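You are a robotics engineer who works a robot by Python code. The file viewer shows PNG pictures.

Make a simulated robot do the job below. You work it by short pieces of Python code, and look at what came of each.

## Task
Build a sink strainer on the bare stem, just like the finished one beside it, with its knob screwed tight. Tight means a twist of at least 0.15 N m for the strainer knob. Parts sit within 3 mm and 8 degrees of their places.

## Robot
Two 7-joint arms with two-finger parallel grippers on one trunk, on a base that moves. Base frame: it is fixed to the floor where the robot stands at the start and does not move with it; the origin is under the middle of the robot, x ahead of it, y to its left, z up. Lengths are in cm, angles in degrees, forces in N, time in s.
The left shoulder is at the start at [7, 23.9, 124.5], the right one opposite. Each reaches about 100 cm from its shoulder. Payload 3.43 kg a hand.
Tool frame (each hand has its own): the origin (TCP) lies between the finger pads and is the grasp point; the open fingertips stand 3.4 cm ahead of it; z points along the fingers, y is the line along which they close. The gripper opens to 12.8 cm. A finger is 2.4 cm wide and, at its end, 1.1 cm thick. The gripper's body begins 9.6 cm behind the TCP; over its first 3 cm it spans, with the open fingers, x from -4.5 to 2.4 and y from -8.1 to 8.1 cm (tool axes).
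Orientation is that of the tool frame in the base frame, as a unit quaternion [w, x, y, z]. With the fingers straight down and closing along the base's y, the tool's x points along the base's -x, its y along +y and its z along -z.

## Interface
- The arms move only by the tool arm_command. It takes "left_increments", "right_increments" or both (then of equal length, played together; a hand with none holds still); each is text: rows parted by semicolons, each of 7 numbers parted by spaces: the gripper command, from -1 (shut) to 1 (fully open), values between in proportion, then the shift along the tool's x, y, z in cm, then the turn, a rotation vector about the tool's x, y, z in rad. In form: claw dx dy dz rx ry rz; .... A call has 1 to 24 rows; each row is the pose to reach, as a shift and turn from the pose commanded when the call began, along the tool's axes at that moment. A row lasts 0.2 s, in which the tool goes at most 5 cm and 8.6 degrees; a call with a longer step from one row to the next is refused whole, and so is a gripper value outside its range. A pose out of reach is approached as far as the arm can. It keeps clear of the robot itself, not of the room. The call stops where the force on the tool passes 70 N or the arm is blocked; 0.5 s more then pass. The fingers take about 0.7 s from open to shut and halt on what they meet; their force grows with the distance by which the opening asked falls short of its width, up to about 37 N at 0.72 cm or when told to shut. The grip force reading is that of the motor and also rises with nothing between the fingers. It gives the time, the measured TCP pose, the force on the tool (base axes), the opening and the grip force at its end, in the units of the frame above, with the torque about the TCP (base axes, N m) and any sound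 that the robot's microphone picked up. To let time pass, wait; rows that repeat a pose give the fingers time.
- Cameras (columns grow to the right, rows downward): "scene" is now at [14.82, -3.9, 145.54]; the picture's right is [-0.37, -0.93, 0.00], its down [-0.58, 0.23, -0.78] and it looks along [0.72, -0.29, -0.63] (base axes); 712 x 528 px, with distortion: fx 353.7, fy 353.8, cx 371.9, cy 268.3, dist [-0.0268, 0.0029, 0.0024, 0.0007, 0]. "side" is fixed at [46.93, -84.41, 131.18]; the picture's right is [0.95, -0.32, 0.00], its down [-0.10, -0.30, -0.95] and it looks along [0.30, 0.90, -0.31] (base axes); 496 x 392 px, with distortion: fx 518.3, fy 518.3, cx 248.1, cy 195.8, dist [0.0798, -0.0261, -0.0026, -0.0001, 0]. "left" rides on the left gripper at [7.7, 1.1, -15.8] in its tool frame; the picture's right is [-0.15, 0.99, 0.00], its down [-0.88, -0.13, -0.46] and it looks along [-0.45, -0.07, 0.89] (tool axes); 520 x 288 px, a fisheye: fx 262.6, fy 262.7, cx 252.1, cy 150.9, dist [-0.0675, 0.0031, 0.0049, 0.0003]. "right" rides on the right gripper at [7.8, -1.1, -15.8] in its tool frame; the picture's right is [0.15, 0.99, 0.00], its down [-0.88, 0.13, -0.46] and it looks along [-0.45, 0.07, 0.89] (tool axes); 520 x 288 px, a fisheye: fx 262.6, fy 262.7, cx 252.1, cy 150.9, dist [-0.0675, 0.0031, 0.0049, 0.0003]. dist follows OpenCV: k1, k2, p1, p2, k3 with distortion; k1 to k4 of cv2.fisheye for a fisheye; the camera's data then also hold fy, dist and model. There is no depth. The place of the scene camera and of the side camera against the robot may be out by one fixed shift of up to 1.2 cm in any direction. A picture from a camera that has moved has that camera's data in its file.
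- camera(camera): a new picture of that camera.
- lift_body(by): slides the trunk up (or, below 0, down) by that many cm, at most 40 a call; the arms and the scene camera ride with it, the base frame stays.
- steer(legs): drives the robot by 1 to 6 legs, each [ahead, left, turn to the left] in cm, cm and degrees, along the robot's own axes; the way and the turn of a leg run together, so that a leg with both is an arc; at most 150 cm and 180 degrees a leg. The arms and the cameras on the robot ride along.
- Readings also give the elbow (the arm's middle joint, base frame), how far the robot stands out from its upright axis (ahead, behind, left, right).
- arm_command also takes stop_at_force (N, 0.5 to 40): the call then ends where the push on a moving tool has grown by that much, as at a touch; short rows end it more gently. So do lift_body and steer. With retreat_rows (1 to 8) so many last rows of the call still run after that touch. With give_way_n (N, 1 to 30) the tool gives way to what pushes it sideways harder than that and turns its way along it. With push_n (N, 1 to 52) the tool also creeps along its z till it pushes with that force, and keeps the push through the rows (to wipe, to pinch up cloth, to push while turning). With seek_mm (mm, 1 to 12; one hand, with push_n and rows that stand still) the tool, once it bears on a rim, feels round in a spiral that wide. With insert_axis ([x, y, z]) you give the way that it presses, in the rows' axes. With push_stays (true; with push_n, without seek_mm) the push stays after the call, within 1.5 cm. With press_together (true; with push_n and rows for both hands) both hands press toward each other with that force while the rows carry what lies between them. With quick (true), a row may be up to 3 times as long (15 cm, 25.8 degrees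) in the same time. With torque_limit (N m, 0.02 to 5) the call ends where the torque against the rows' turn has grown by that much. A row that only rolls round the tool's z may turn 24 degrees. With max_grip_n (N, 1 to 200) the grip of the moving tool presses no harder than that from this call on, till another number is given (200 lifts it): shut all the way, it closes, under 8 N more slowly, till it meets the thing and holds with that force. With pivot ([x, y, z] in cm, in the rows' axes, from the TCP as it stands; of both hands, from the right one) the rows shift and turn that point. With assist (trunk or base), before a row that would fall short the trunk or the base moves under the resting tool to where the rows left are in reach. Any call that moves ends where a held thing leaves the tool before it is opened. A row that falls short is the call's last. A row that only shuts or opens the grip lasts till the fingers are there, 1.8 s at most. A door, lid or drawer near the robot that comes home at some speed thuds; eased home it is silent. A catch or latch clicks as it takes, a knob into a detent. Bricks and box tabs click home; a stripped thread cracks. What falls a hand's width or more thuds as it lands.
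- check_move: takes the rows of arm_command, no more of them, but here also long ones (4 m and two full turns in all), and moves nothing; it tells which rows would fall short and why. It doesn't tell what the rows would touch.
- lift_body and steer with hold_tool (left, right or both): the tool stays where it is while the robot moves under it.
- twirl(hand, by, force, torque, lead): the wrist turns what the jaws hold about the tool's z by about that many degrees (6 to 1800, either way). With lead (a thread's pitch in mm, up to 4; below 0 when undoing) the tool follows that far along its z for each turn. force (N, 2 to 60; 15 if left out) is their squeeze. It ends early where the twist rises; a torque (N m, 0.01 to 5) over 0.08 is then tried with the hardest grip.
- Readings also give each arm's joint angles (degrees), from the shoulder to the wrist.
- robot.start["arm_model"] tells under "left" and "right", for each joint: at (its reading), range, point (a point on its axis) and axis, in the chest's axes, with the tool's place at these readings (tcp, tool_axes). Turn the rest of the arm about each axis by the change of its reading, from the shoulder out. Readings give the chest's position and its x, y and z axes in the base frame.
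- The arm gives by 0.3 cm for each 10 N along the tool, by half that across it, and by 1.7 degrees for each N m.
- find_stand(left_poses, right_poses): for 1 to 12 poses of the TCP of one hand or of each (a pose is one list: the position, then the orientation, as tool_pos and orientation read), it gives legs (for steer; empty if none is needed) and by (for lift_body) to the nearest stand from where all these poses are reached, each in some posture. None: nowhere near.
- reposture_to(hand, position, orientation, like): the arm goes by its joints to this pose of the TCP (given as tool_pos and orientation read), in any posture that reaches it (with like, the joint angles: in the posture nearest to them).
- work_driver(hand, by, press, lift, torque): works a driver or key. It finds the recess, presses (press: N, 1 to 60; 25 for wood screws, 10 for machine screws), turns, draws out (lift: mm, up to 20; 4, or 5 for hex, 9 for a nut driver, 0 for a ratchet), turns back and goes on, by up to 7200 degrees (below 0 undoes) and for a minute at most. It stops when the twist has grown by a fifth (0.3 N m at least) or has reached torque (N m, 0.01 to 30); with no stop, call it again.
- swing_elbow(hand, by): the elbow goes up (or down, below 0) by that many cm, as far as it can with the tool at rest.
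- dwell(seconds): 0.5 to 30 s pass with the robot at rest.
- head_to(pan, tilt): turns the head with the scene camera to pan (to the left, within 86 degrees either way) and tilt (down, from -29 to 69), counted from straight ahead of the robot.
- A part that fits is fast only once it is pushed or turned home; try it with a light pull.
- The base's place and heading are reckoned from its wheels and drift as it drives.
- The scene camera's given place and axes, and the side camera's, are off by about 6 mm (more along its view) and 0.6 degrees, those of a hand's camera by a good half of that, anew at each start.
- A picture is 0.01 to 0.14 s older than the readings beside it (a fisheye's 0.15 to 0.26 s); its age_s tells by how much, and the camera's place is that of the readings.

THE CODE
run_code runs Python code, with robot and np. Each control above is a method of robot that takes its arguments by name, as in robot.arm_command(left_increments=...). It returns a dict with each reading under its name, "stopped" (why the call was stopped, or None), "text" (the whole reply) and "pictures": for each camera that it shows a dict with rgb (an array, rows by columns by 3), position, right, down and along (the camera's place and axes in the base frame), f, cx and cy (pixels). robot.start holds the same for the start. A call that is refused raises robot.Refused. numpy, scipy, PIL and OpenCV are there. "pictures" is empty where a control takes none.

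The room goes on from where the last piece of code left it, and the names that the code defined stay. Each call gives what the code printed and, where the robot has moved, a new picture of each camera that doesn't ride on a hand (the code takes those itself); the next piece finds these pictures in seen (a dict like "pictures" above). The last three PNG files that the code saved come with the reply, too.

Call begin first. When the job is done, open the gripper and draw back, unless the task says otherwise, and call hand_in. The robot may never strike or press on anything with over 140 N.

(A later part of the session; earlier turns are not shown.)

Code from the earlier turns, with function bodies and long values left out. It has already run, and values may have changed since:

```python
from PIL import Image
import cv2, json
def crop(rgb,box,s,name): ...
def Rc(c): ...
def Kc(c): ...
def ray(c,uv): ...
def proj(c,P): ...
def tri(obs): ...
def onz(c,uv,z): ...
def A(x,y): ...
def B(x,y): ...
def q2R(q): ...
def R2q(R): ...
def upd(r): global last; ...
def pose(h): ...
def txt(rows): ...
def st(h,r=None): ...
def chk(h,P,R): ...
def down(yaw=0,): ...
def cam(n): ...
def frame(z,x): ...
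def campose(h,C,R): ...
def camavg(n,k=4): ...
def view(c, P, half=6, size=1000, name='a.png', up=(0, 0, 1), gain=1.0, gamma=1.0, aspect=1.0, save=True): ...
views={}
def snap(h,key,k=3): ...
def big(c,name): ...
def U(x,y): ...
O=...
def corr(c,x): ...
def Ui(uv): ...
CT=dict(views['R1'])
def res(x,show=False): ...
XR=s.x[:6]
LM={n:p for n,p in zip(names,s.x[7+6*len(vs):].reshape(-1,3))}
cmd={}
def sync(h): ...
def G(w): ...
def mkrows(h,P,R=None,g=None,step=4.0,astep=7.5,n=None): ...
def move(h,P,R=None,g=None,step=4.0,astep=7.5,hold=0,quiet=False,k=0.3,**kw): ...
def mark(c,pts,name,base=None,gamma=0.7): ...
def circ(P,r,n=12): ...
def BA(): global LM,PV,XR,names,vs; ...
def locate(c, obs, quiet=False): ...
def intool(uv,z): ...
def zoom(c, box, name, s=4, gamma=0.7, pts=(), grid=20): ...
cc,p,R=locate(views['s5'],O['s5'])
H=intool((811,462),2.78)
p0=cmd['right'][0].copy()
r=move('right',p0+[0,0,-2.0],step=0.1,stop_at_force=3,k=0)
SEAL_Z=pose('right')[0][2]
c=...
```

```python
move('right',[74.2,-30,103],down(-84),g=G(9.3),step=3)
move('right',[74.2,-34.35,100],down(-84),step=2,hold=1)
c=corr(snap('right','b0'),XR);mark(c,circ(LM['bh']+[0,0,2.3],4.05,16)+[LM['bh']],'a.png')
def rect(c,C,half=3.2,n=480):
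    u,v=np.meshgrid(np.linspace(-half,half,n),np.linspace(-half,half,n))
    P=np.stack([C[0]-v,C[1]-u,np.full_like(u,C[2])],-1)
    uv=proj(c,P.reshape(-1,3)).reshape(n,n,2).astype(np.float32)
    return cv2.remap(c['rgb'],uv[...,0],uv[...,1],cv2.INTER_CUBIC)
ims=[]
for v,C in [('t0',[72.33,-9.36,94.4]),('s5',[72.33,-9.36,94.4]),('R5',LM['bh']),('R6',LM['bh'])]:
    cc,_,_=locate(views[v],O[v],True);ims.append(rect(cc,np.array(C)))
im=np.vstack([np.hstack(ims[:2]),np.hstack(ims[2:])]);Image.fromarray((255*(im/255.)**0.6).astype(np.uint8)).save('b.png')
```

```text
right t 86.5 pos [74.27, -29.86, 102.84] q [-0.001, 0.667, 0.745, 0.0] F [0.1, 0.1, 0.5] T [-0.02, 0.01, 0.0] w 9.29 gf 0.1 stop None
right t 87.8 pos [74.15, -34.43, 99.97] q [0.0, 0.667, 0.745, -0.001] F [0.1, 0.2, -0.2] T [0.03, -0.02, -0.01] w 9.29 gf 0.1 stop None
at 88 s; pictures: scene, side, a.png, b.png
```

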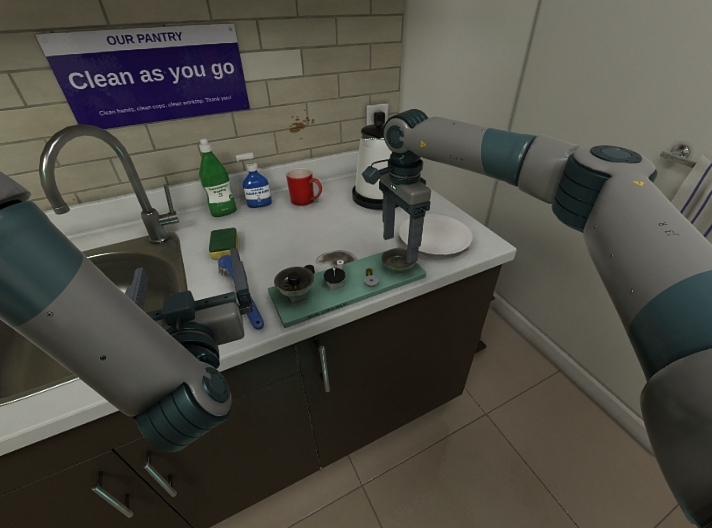

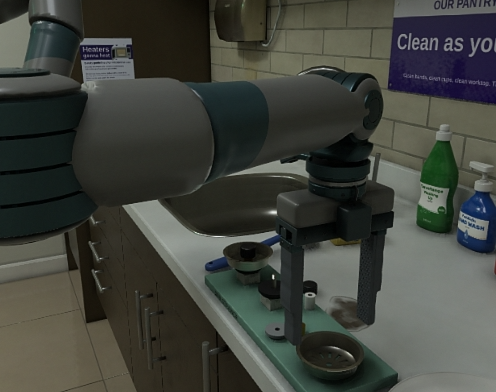

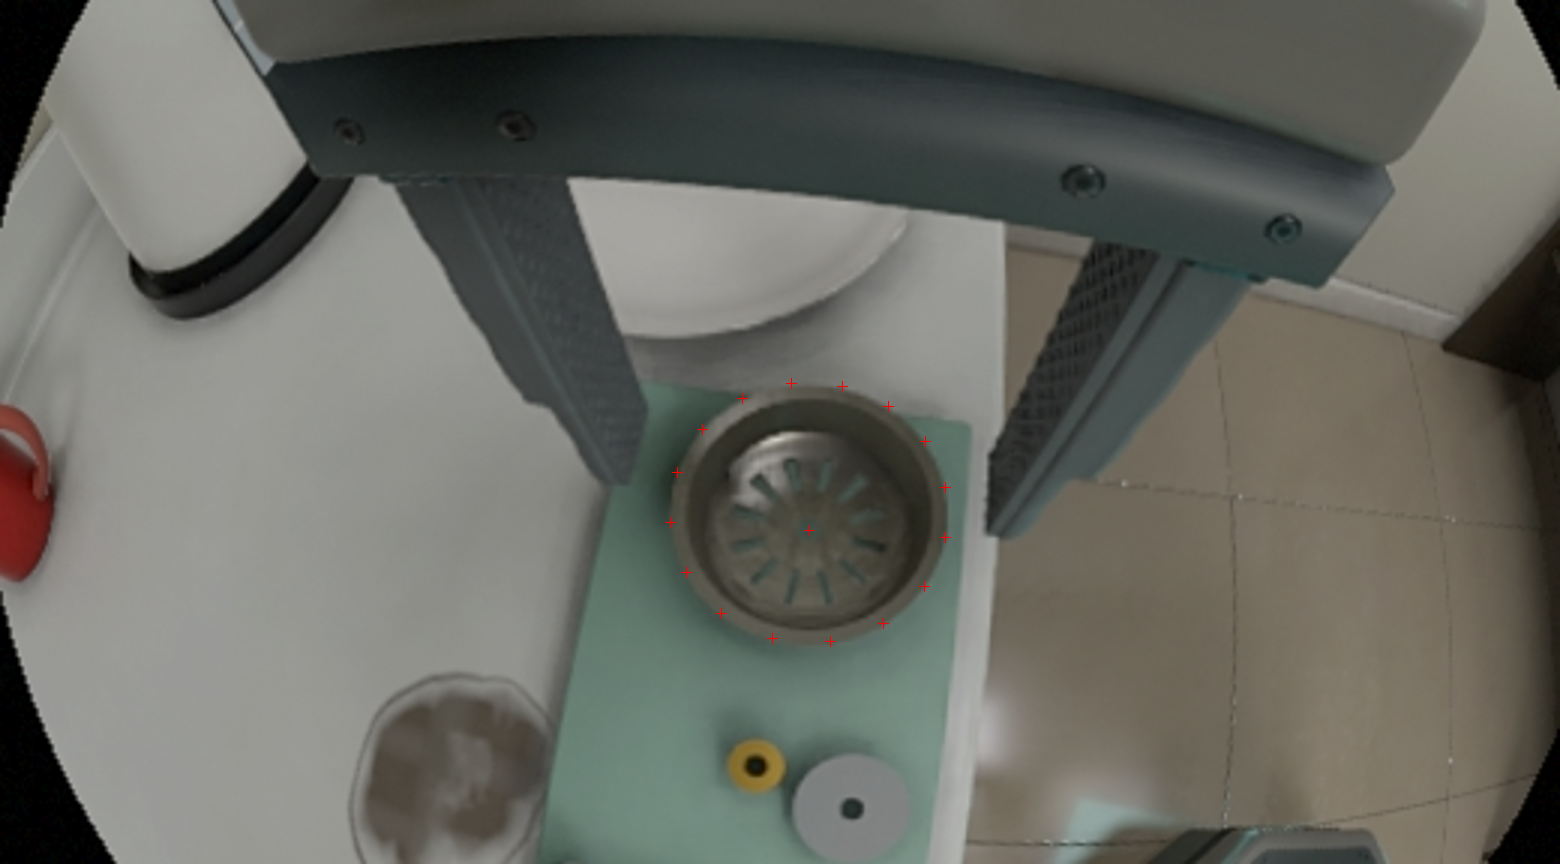

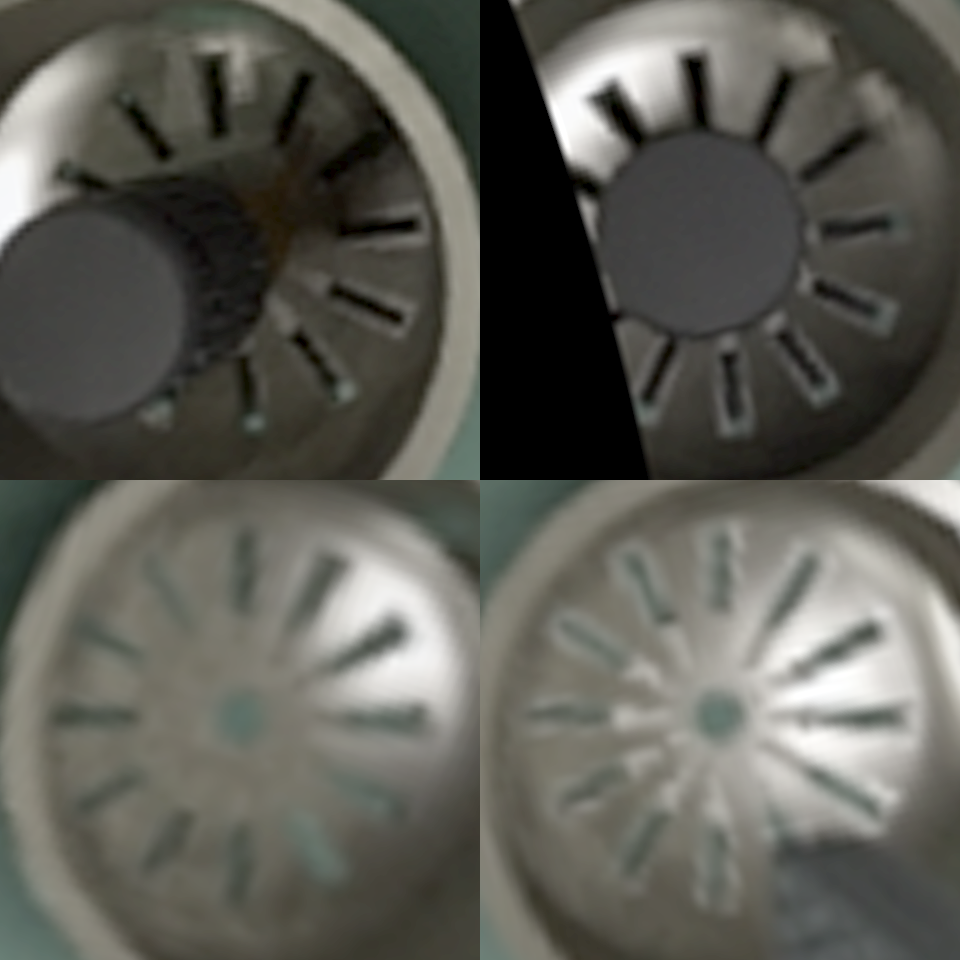

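```python
O['b0']=dict(bh=(808,533),brass=(756,766),grey=(852,808))
cc,p,R=locate(views['b0'],O['b0'])
d=np.r_[LM['bh'][:2],92.5]-(p+3.4*R[:,2]);print(d)
p0=cmd['right'][0].copy()
move('right',p0+[d[0],d[1],-1.5],down(-91),step=0.7,astep=3,k=0)
move('right',p0+d,step=0.4,stop_at_force=4,k=0)
c=corr(snap('right','b1'),XR);mark(c,[],'a.png')
```

```text
fit rms px 0.38 tool in map [ 74.14 -34.24 100.26] reading [ 74.15 -34.43  99.97] z axis [-0.0011 -0.0041 -1.    ] tips centre [ 74.14 -34.26  96.86]
[ 0.04817065 -0.0551253  -4.36354521]
right t 88.8 pos [74.21, -34.42, 98.68] q [0.003, 0.713, 0.701, 0.0] F [0.4, -0.1, 0.0] T [0.0, -0.02, 0.04] w 9.29 gf 0.0 stop None
right t 90.8 pos [74.14, -34.46, 95.69] q [0.003, 0.713, 0.701, 0.0] F [0.1, -0.5, 0.1] T [-0.03, 0.03, -0.01] w 9.29 gf 0.0 stop None
at 91 s; pictures: scene, side, a.png
```

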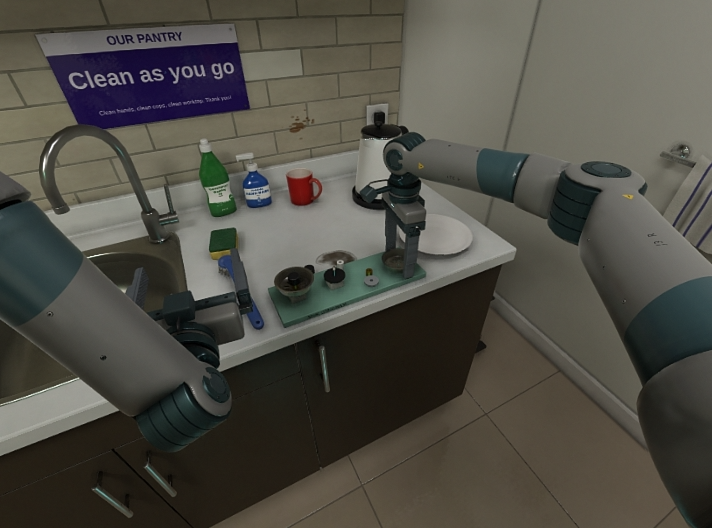

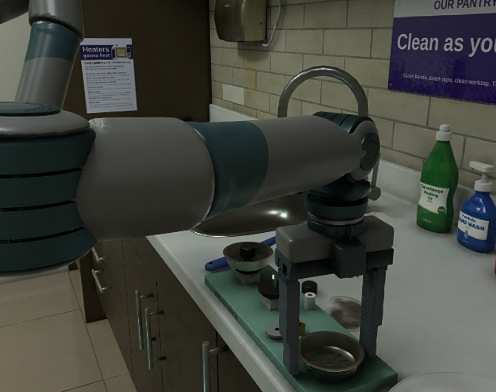

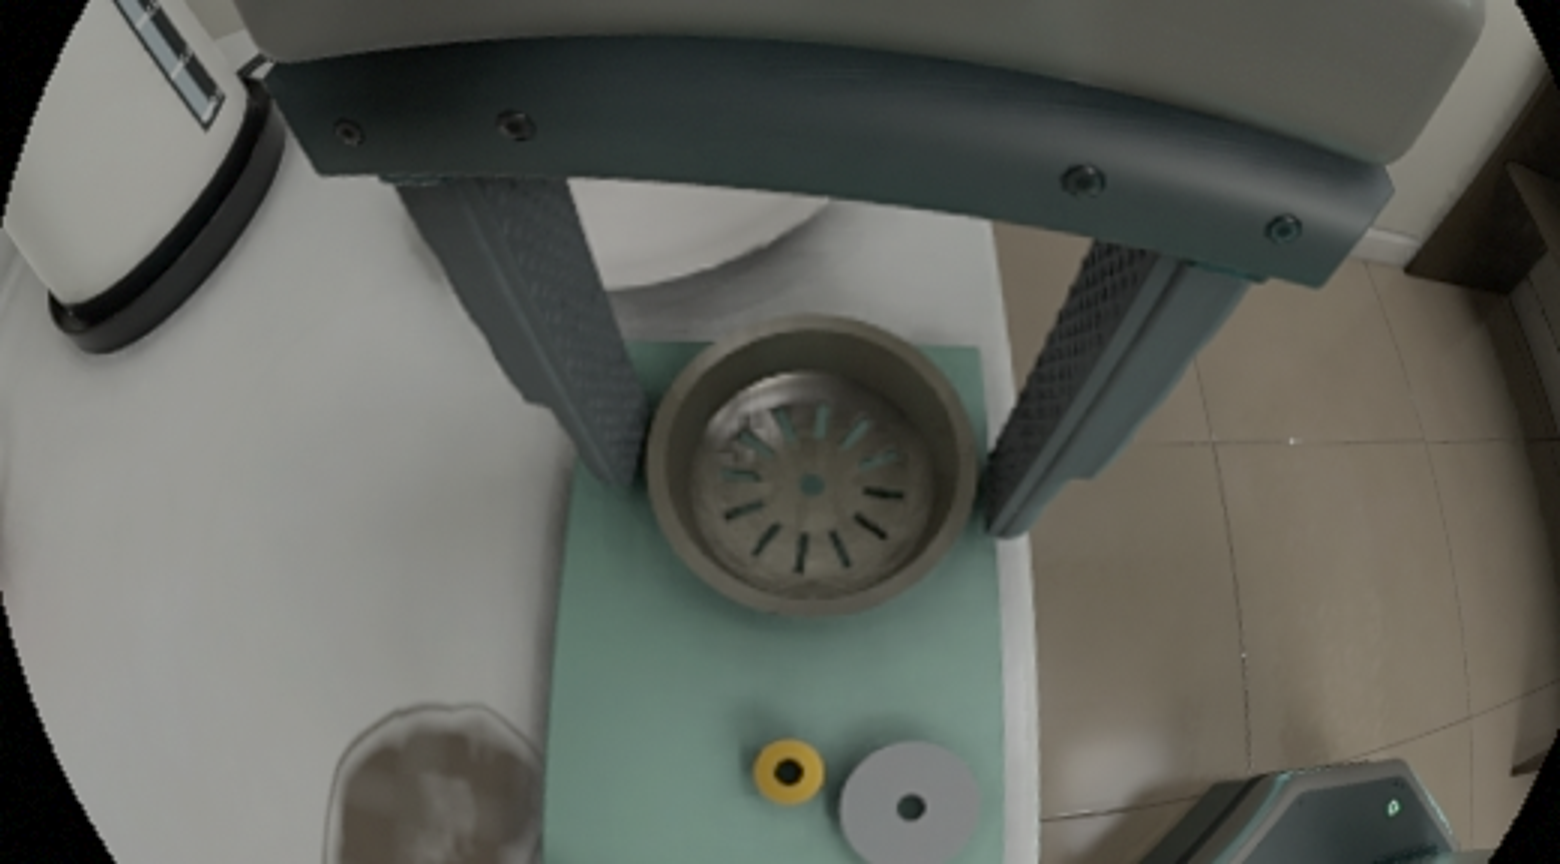

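```python
O['b1']=dict(bh=(811,484),brass=(789,772),grey=(910,807))
cc,p,R=locate(views['b1'],O['b1']);BH=R.T@(LM['bh']-p);print('hole in tool',BH)
move('right',cmd['right'][0],g=-1,hold=4,max_grip_n=14,k=0)
c=corr(snap('right','b2'),XR);mark(c,[],'a.png')
move('right',cmd['right'][0]+[0,0,2],step=0.6,k=0)
move('right',cmd['right'][0]+[0,0,5],step=1.5)
c=corr(snap('right','b3'),XR);mark(c,[],'b.png')
```

```text
fit rms px 0.3 tool in map [ 74.19 -34.28  96.01] reading [ 74.14 -34.46  95.69] z axis [ 0.0013 -0.0014 -1.    ] tips centre [ 74.19 -34.29  92.61]
hole in tool [-2.38170456e-02 -3.72845511e-03  4.35027627e+00]
right t 93.5 pos [74.28, -34.44, 95.71] q [-0.001, 0.713, 0.702, -0.001] F [-0.6, 0.3, 0.7] T [0.0, 0.01, -0.01] w 7.92 gf 11.6 stop None
right t 94.8 pos [74.24, -34.35, 97.63] q [0.0, 0.713, 0.702, 0.002] F [0.2, 0.5, -0.2] T [0.01, -0.01, -0.01] w 7.92 gf 11.2 stop None
right t 96.1 pos [74.26, -34.38, 102.68] q [0.0, 0.713, 0.702, 0.002] F [0.2, 0.8, 0.2] T [0.0, 0.0, 0.01] w 7.92 gf 11.0 stop None
at 96 s; pictures: scene, side, a.png, b.png
```

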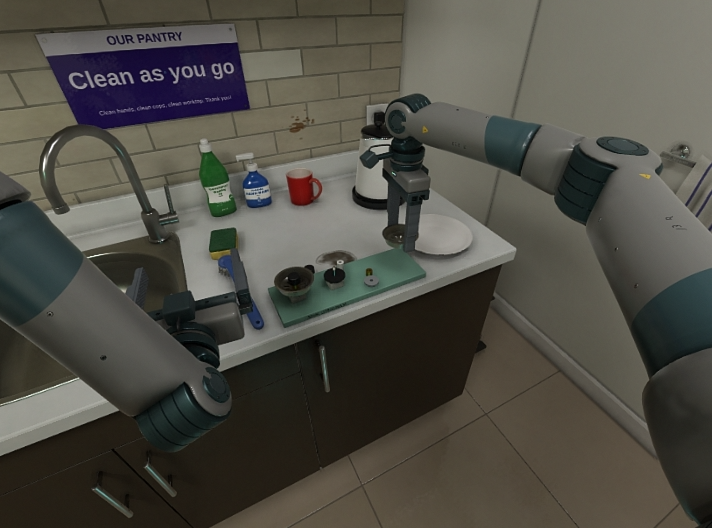

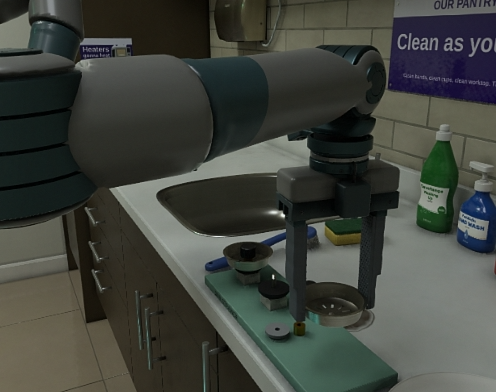

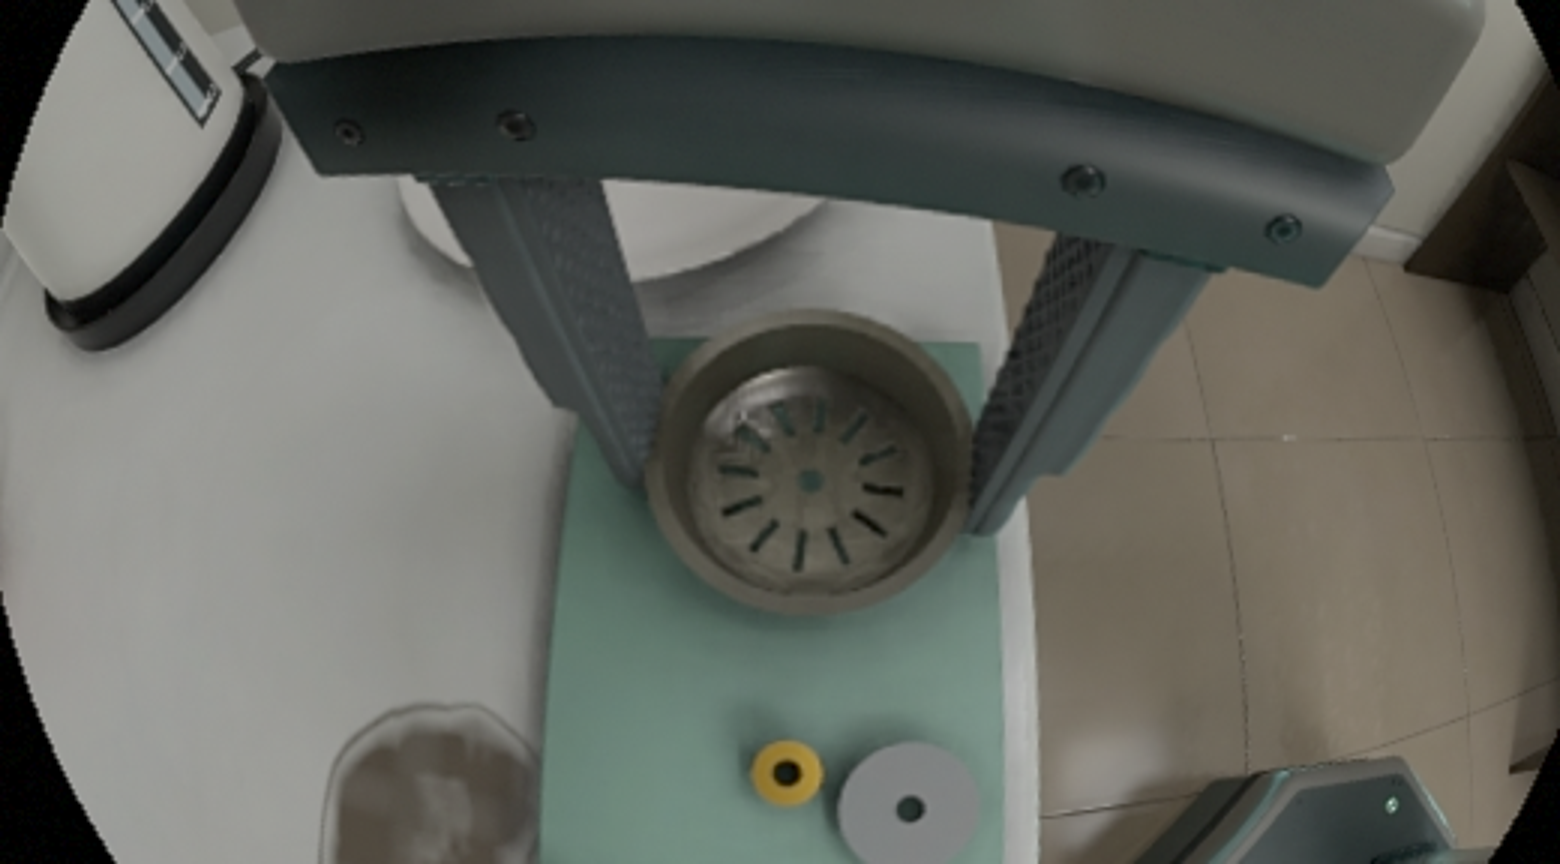

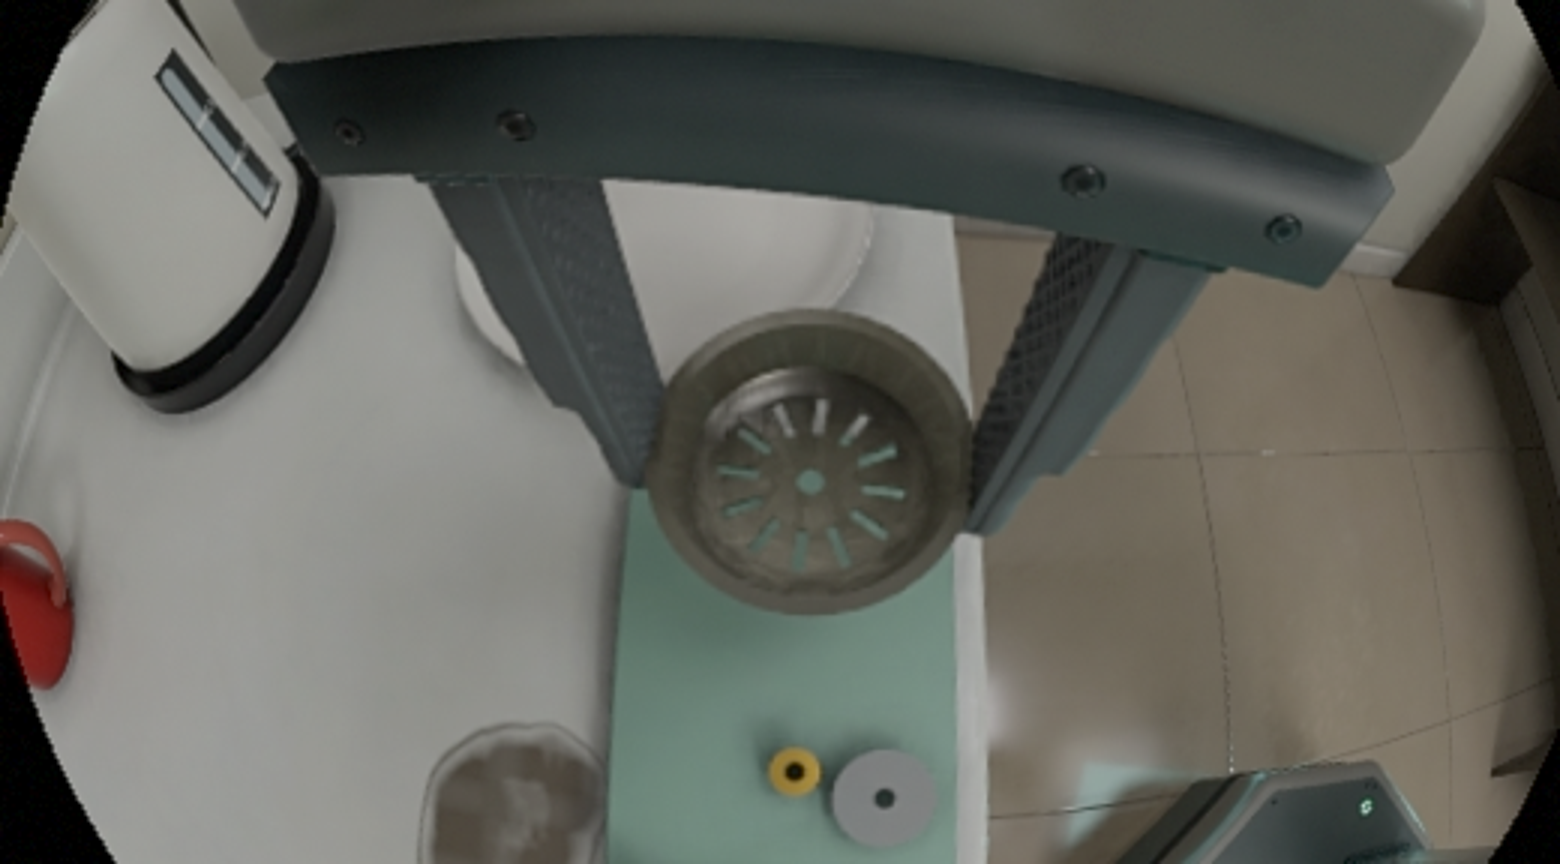

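```python
H=intool((810,482),4.33);print(H)
Rp=down(-84)
t=np.array([73.33,-18.22,0])-Rp@np.r_[H[:2],0]
move('right',[t[0],t[1],103],Rp,step=2.0,hold=1)
move('right',[t[0],t[1],101.6],Rp,step=0.7,hold=1)
c=corr(snap('right','b4'),XR);mark(c,[],'a.png');zoom(c,(700,380,920,590),'b.png',s=4,pts=[LM['tip']])
crop(cam('side')['rgb'],(215,230,325,320),10,'c.png')
```

```text
[-0.0493613   0.04596161  4.33      ]
right t 98.4 pos [73.27, -18.03, 102.99] q [0.0, 0.671, 0.742, -0.001] F [0.4, 0.6, -0.2] T [0.03, -0.02, 0.0] w 7.92 gf 11.0 stop None
right t 99.2 pos [73.28, -18.24, 101.72] q [0.0, 0.671, 0.742, -0.001] F [-0.4, -0.3, -0.7] T [0.02, -0.01, 0.0] w 7.92 gf 11.8 stop None
at 99 s; pictures: scene, side, a.png, b.png, c.png
```

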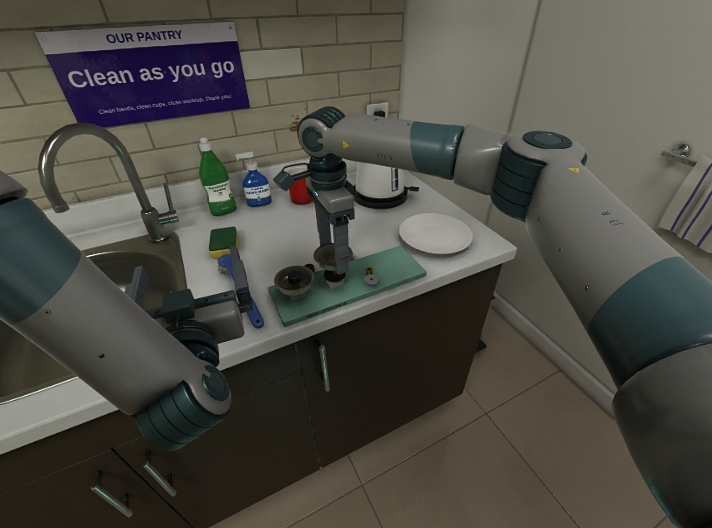

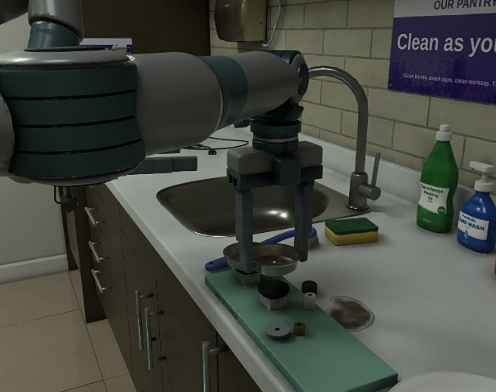

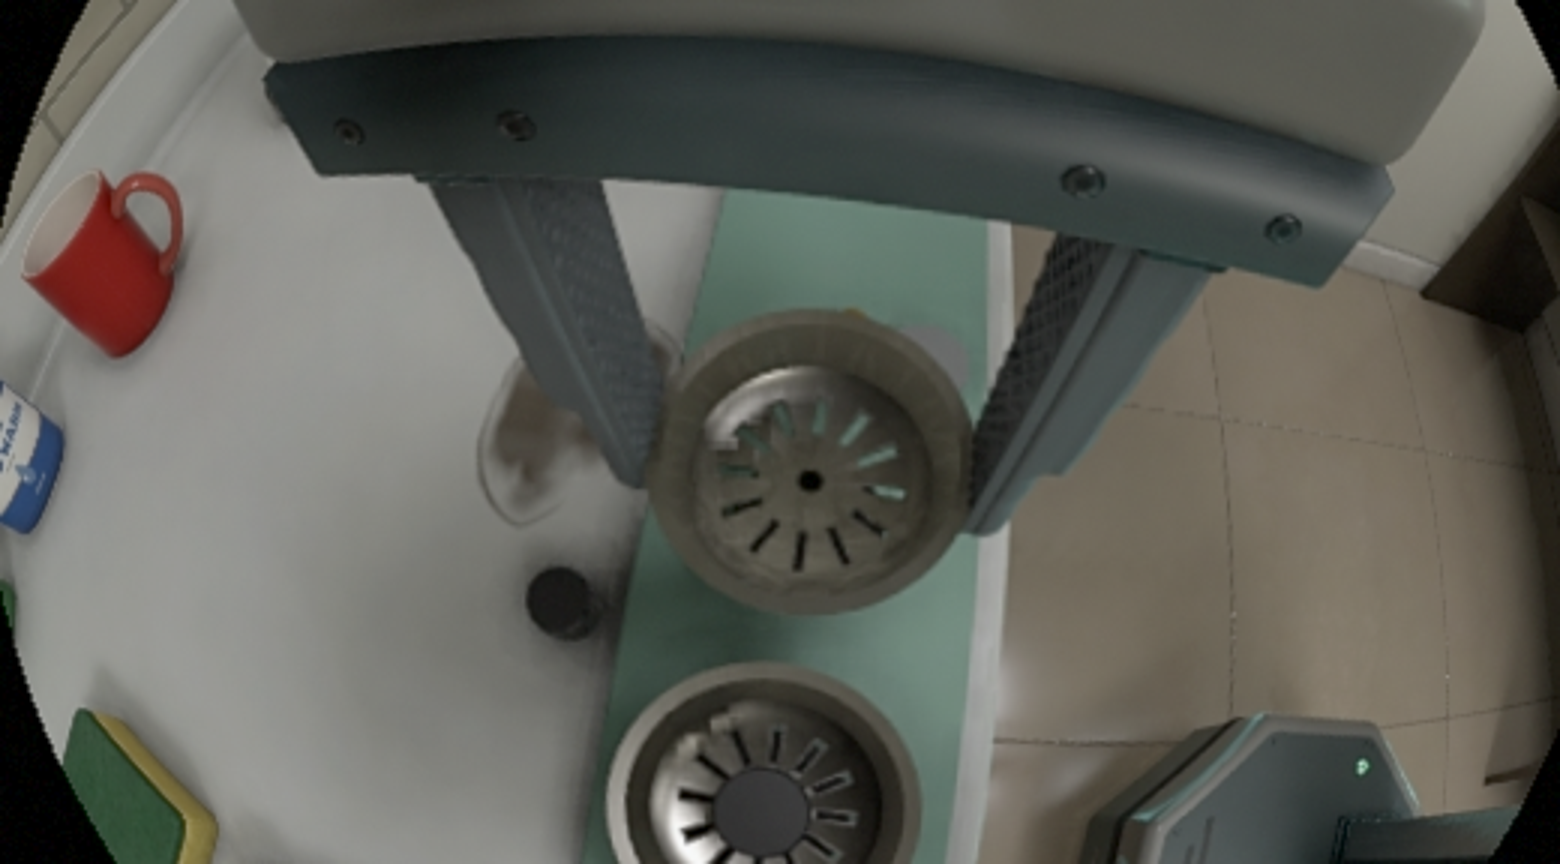

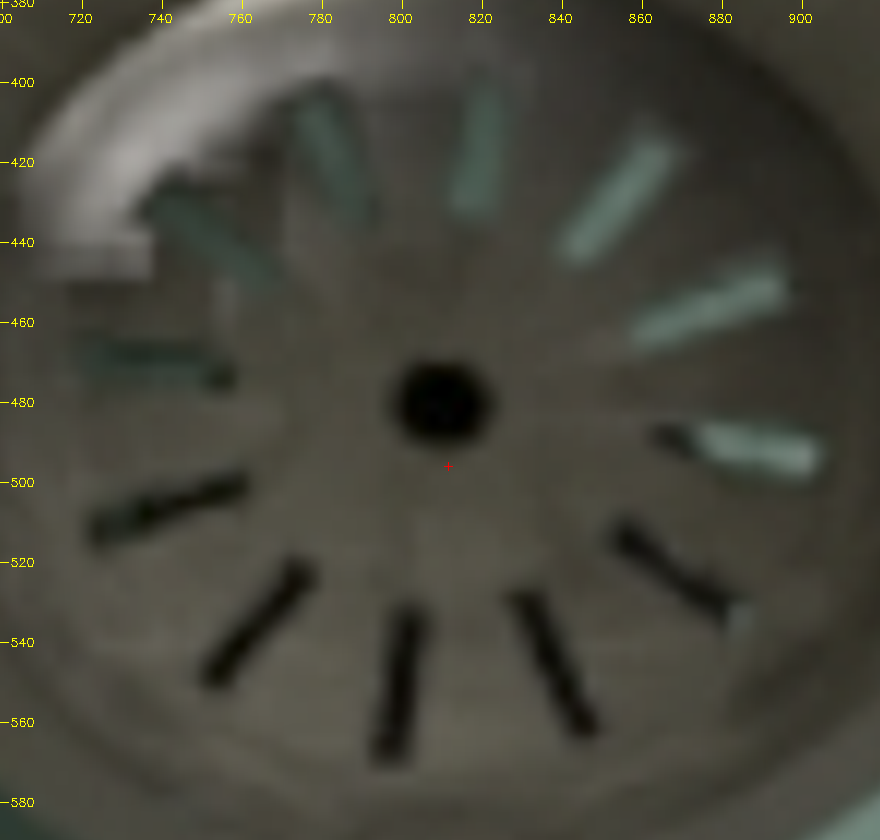

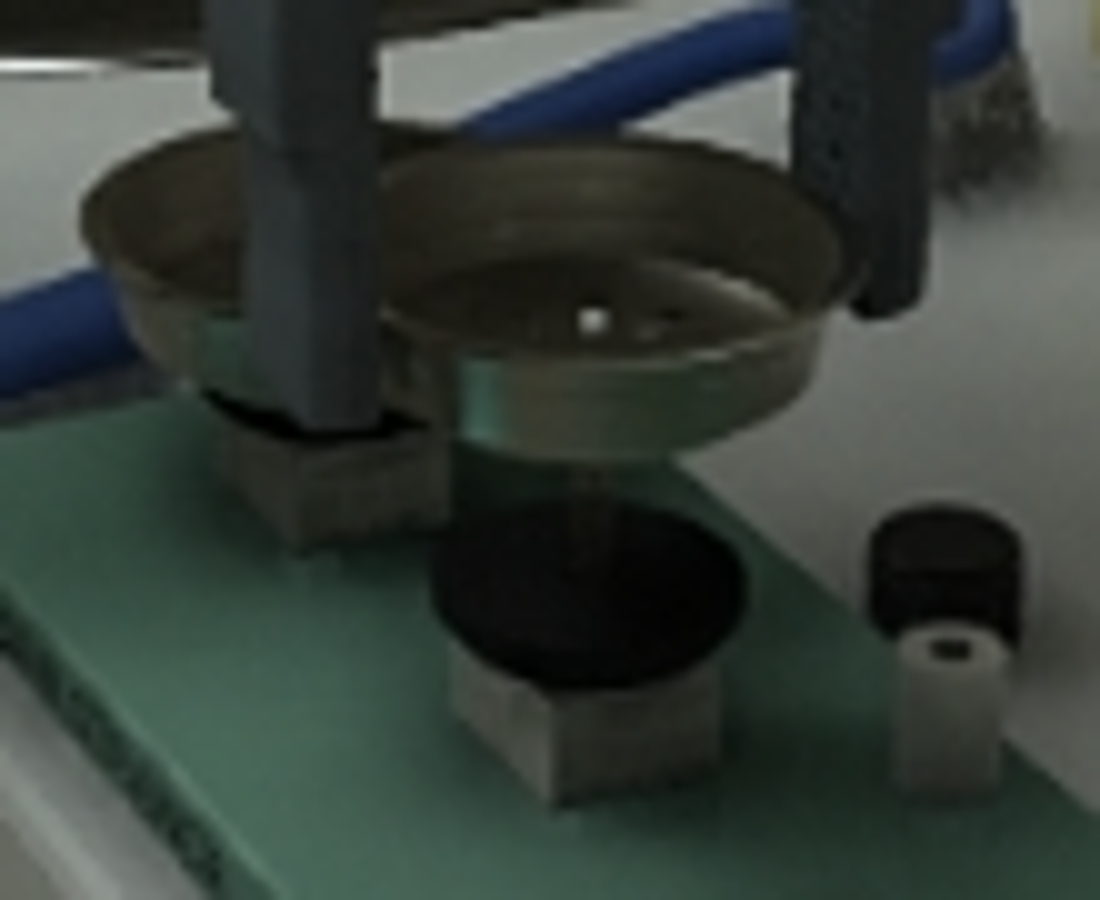

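```python
O['s7']=dict(knob2=(513,561),fk=(746,824),brass=(858,244),grey=(945,285),tip=(810,422))
O['s8']=dict(knob2=(567,606),fk=(762,811),brass=(850,339),grey=(924,374),tip=(808,510))
for v in ['s5','s7','s8']:
    cc,p,R=locate(views[v],O[v]);cc,p,R=locate(views[v],{k:O[v][k] for k in ['knob2','fk']})
O['b4']=dict(knob2=(558,601),fk=(761,812))
cc,p,R=locate(views['b4'],O['b4'])
H=intool((810,480.5),4.33);print(H,p+R@H,LM['tip'],cmd['right'][0])
```

```text
fit rms px 0.22 tool in map [ 73.21 -18.21 101.02] reading [ 73.18 -18.14 101.08] z axis [-0.0033 -0.0043 -1.    ] tips centre [ 73.2  -18.23  97.62]
fit rms px 0.11 tool in map [ 73.17 -18.2  100.98] reading [ 73.18 -18.14 101.08] z axis [-0.0032 -0.0026 -1.    ] tips centre [ 73.16 -18.21  97.58]
fit rms px 0.29 tool in map [ 73.22 -18.2   97.06] reading [ 73.32 -18.33  97.06] z axis [-1.0e-04  1.6e-03 -1.0e+00] tips centre [ 73.22 -18.19  93.66]
fit rms px 0.07 tool in map [ 73.24 -18.2   97.05] reading [ 73.32 -18.33  97.06] z axis [-0.0013  0.0031 -1.    ] tips centre [ 73.23 -18.19  93.65]
fit rms px 0.32 tool in map [ 73.24 -18.24 102.88] reading [ 73.43 -18.34 103.09] z axis [-1.0000e-04  2.4000e-03 -1.0001e+00] tips centre [ 73.24 -18.23  99.47]
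fit rms px 0.12 tool in map [ 73.25 -18.23 102.99] reading [ 73.43 -18.34 103.09] z axis [-2.8000e-03  1.0000e-03 -1.0001e+00] tips centre [ 73.24 -18.23  99.59]
fit rms px 0.14 tool in map [ 73.25 -18.2  101.85] reading [ 73.28 -18.24 101.72] z axis [-0.0024 -0.0026 -0.9999] tips centre [ 73.24 -18.21  98.45]
[-0.09259706  0.05217868  4.33      ] [ 73.30319575 -18.30301809  97.52383136] [ 73.24998038 -18.21229067  96.45502657] [ 73.27939136 -18.19499938 101.636     ]
at 99 s; pictures: none, as the robot has not moved
```

```python
p0=cmd['right'][0]+[-0.04,0.09,0]
r=move('right',p0+[0,0,-0.7],step=0.12,stop_at_force=2.5,k=0)
c=corr(snap('right','b5'),XR);zoom(c,(750,420,870,540),'a.png',s=8,gamma=0.5)
```

```text
right t 100.7 pos [73.24, -18.19, 101.09] q [0.0, 0.671, 0.742, -0.001] F [0.3, 0.7, -0.3] T [0.01, 0.01, 0.02] w 7.92 gf 11.2 stop None
at 101 s; pictures: scene, side, a.png
```

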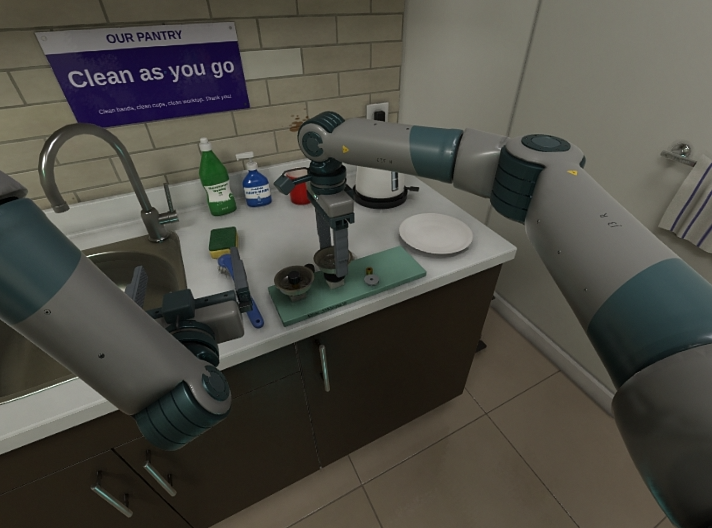

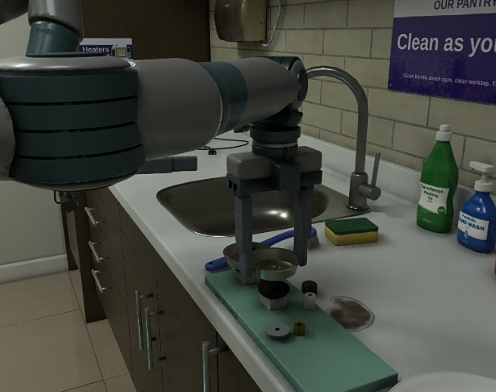

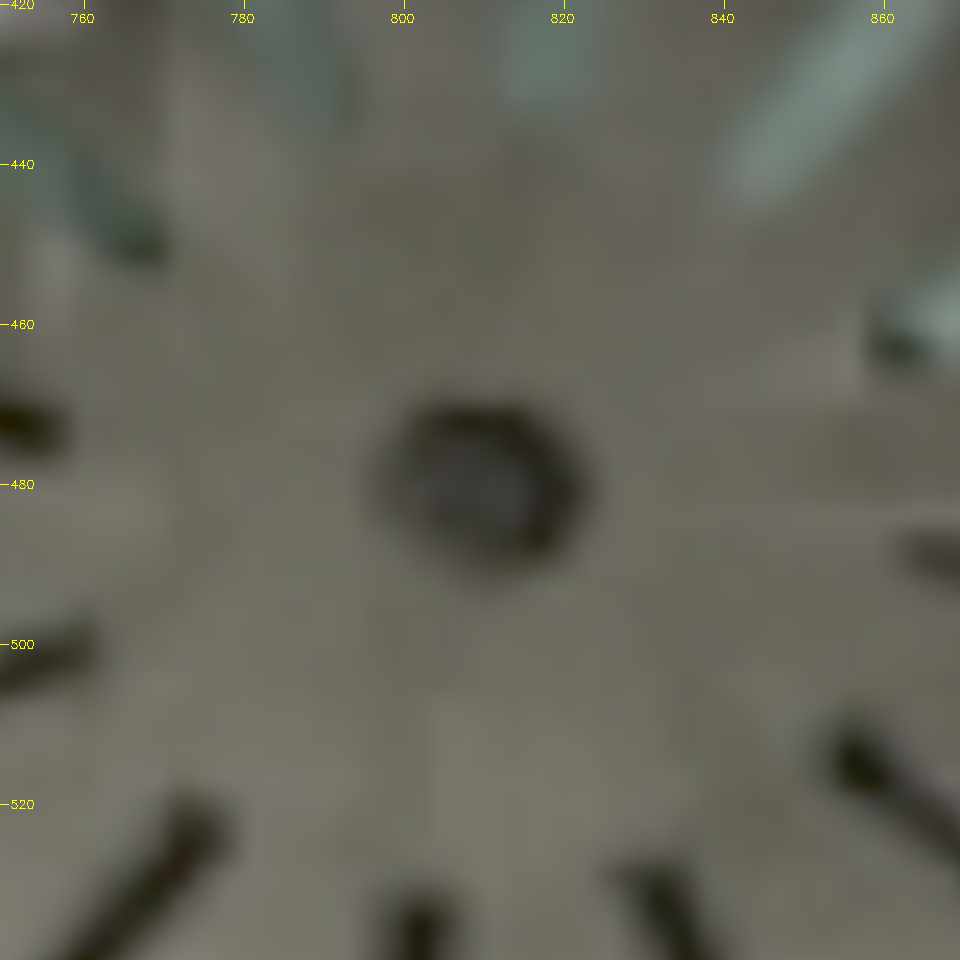

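```python
p0=cmd['right'][0]+[0.06,0,0]
r=move('right',p0+[0,0,-0.1],k=0,hold=1)
r=move('right',p0+[0,0,-1.5],step=0.1,stop_at_force=2.5,k=0)
if not r['stopped']:
    r=move('right',p0+[0,0,-2.9],step=0.1,stop_at_force=2.5,k=0)
c=corr(snap('right','b6'),XR);mark(c,[],'a.png')
crop(cam('side')['rgb'],(215,230,325,320),10,'c.png')
```

```text
right t 101.3 pos [73.31, -18.06, 100.7] q [0.0, 0.671, 0.742, -0.001] F [0.1, 0.4, -0.6] T [-0.05, -0.01, -0.05] w 7.92 gf 11.0 stop None
right t 104.7 pos [73.39, -17.98, 99.59] q [0.0, 0.671, 0.742, -0.001] F [-0.3, 0.5, -0.9] T [-0.03, -0.02, -0.01] w 7.92 gf 11.6 stop None
right t 107.6 pos [73.26, -18.26, 98.62] q [-0.001, 0.671, 0.742, -0.002] F [-0.3, 0.0, 0.9] T [0.02, 0.05, -0.04] w 7.92 gf 11.2 stop stopped in row 12 (right hand): the force on the tool changed by as much as was asked; the commanded pose now lies on the row's line, as far along as the tool got
at 108 s; pictures: scene, side, a.png, c.png
```

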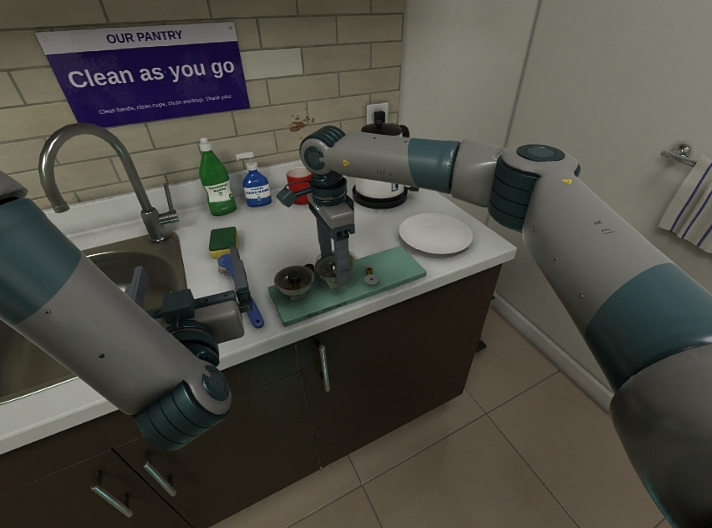

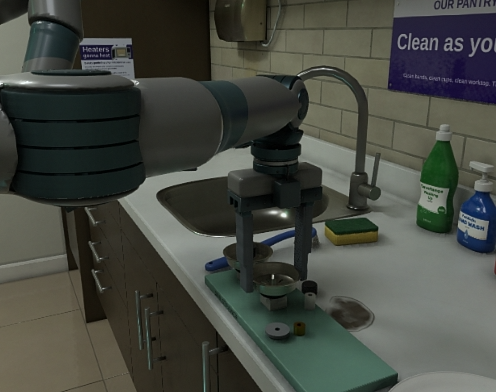

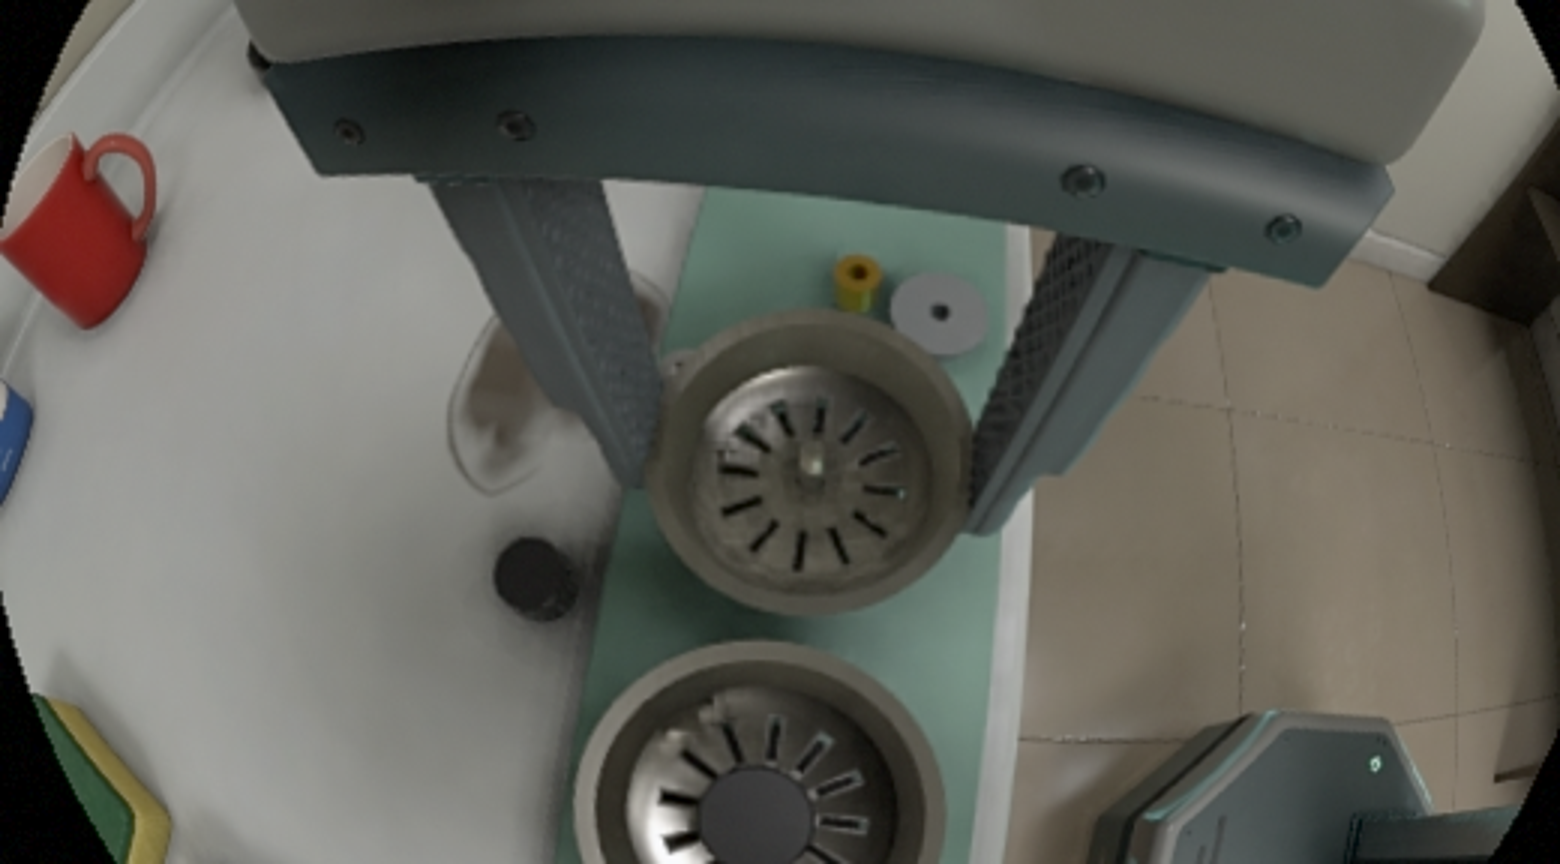

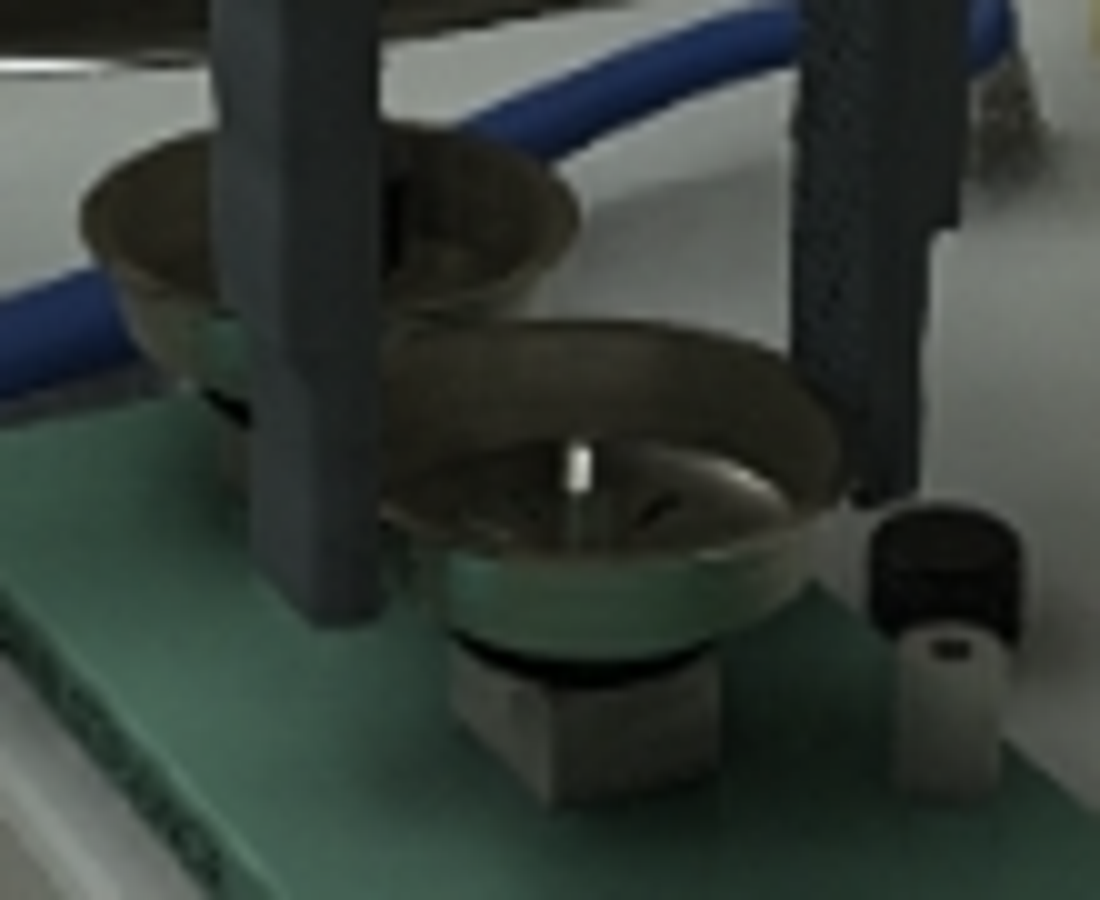

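```python
move('right',cmd['right'][0],g=G(8.9),hold=3,k=0)
move('right',cmd['right'][0]+[0,0,5],step=1.0)
c=corr(snap('right','b7'),XR);mark(c,[],'a.png')
move('right',[73.9,-26.5,103.5],down(-190),g=G(2.4),step=2,hold=1)
move('right',[73.9,-26.55,97.8],down(-190),step=1.2,hold=1)
c=corr(snap('right','p0'),XR);mark(c,[LM['brass']],'b.png')
```

```text
right t 108.8 pos [73.3, -18.19, 98.5] q [0.002, 0.668, 0.744, 0.0] F [0.2, 0.0, -0.3] T [0.02, 0.01, 0.05] w 8.87 gf 0.1 stop None
right t 110.3 pos [73.21, -18.26, 103.54] q [0.002, 0.668, 0.744, 0.001] F [1.1, 1.2, -0.8] T [-0.02, 0.0, -0.03] w 8.87 gf 0.0 stop None
right t 114.5 pos [73.98, -26.46, 103.47] q [-0.001, 0.996, -0.085, 0.001] F [0.0, 0.0, -0.3] T [0.01, 0.0, 0.01] w 2.62 gf 0.4 stop None
right t 116.5 pos [73.94, -26.49, 97.77] q [-0.001, 0.996, -0.085, 0.003] F [-0.4, 1.4, 0.5] T [0.02, 0.0, 0.01] w 2.62 gf 0.0 stop None
at 117 s; pictures: scene, side, a.png, b.png
```

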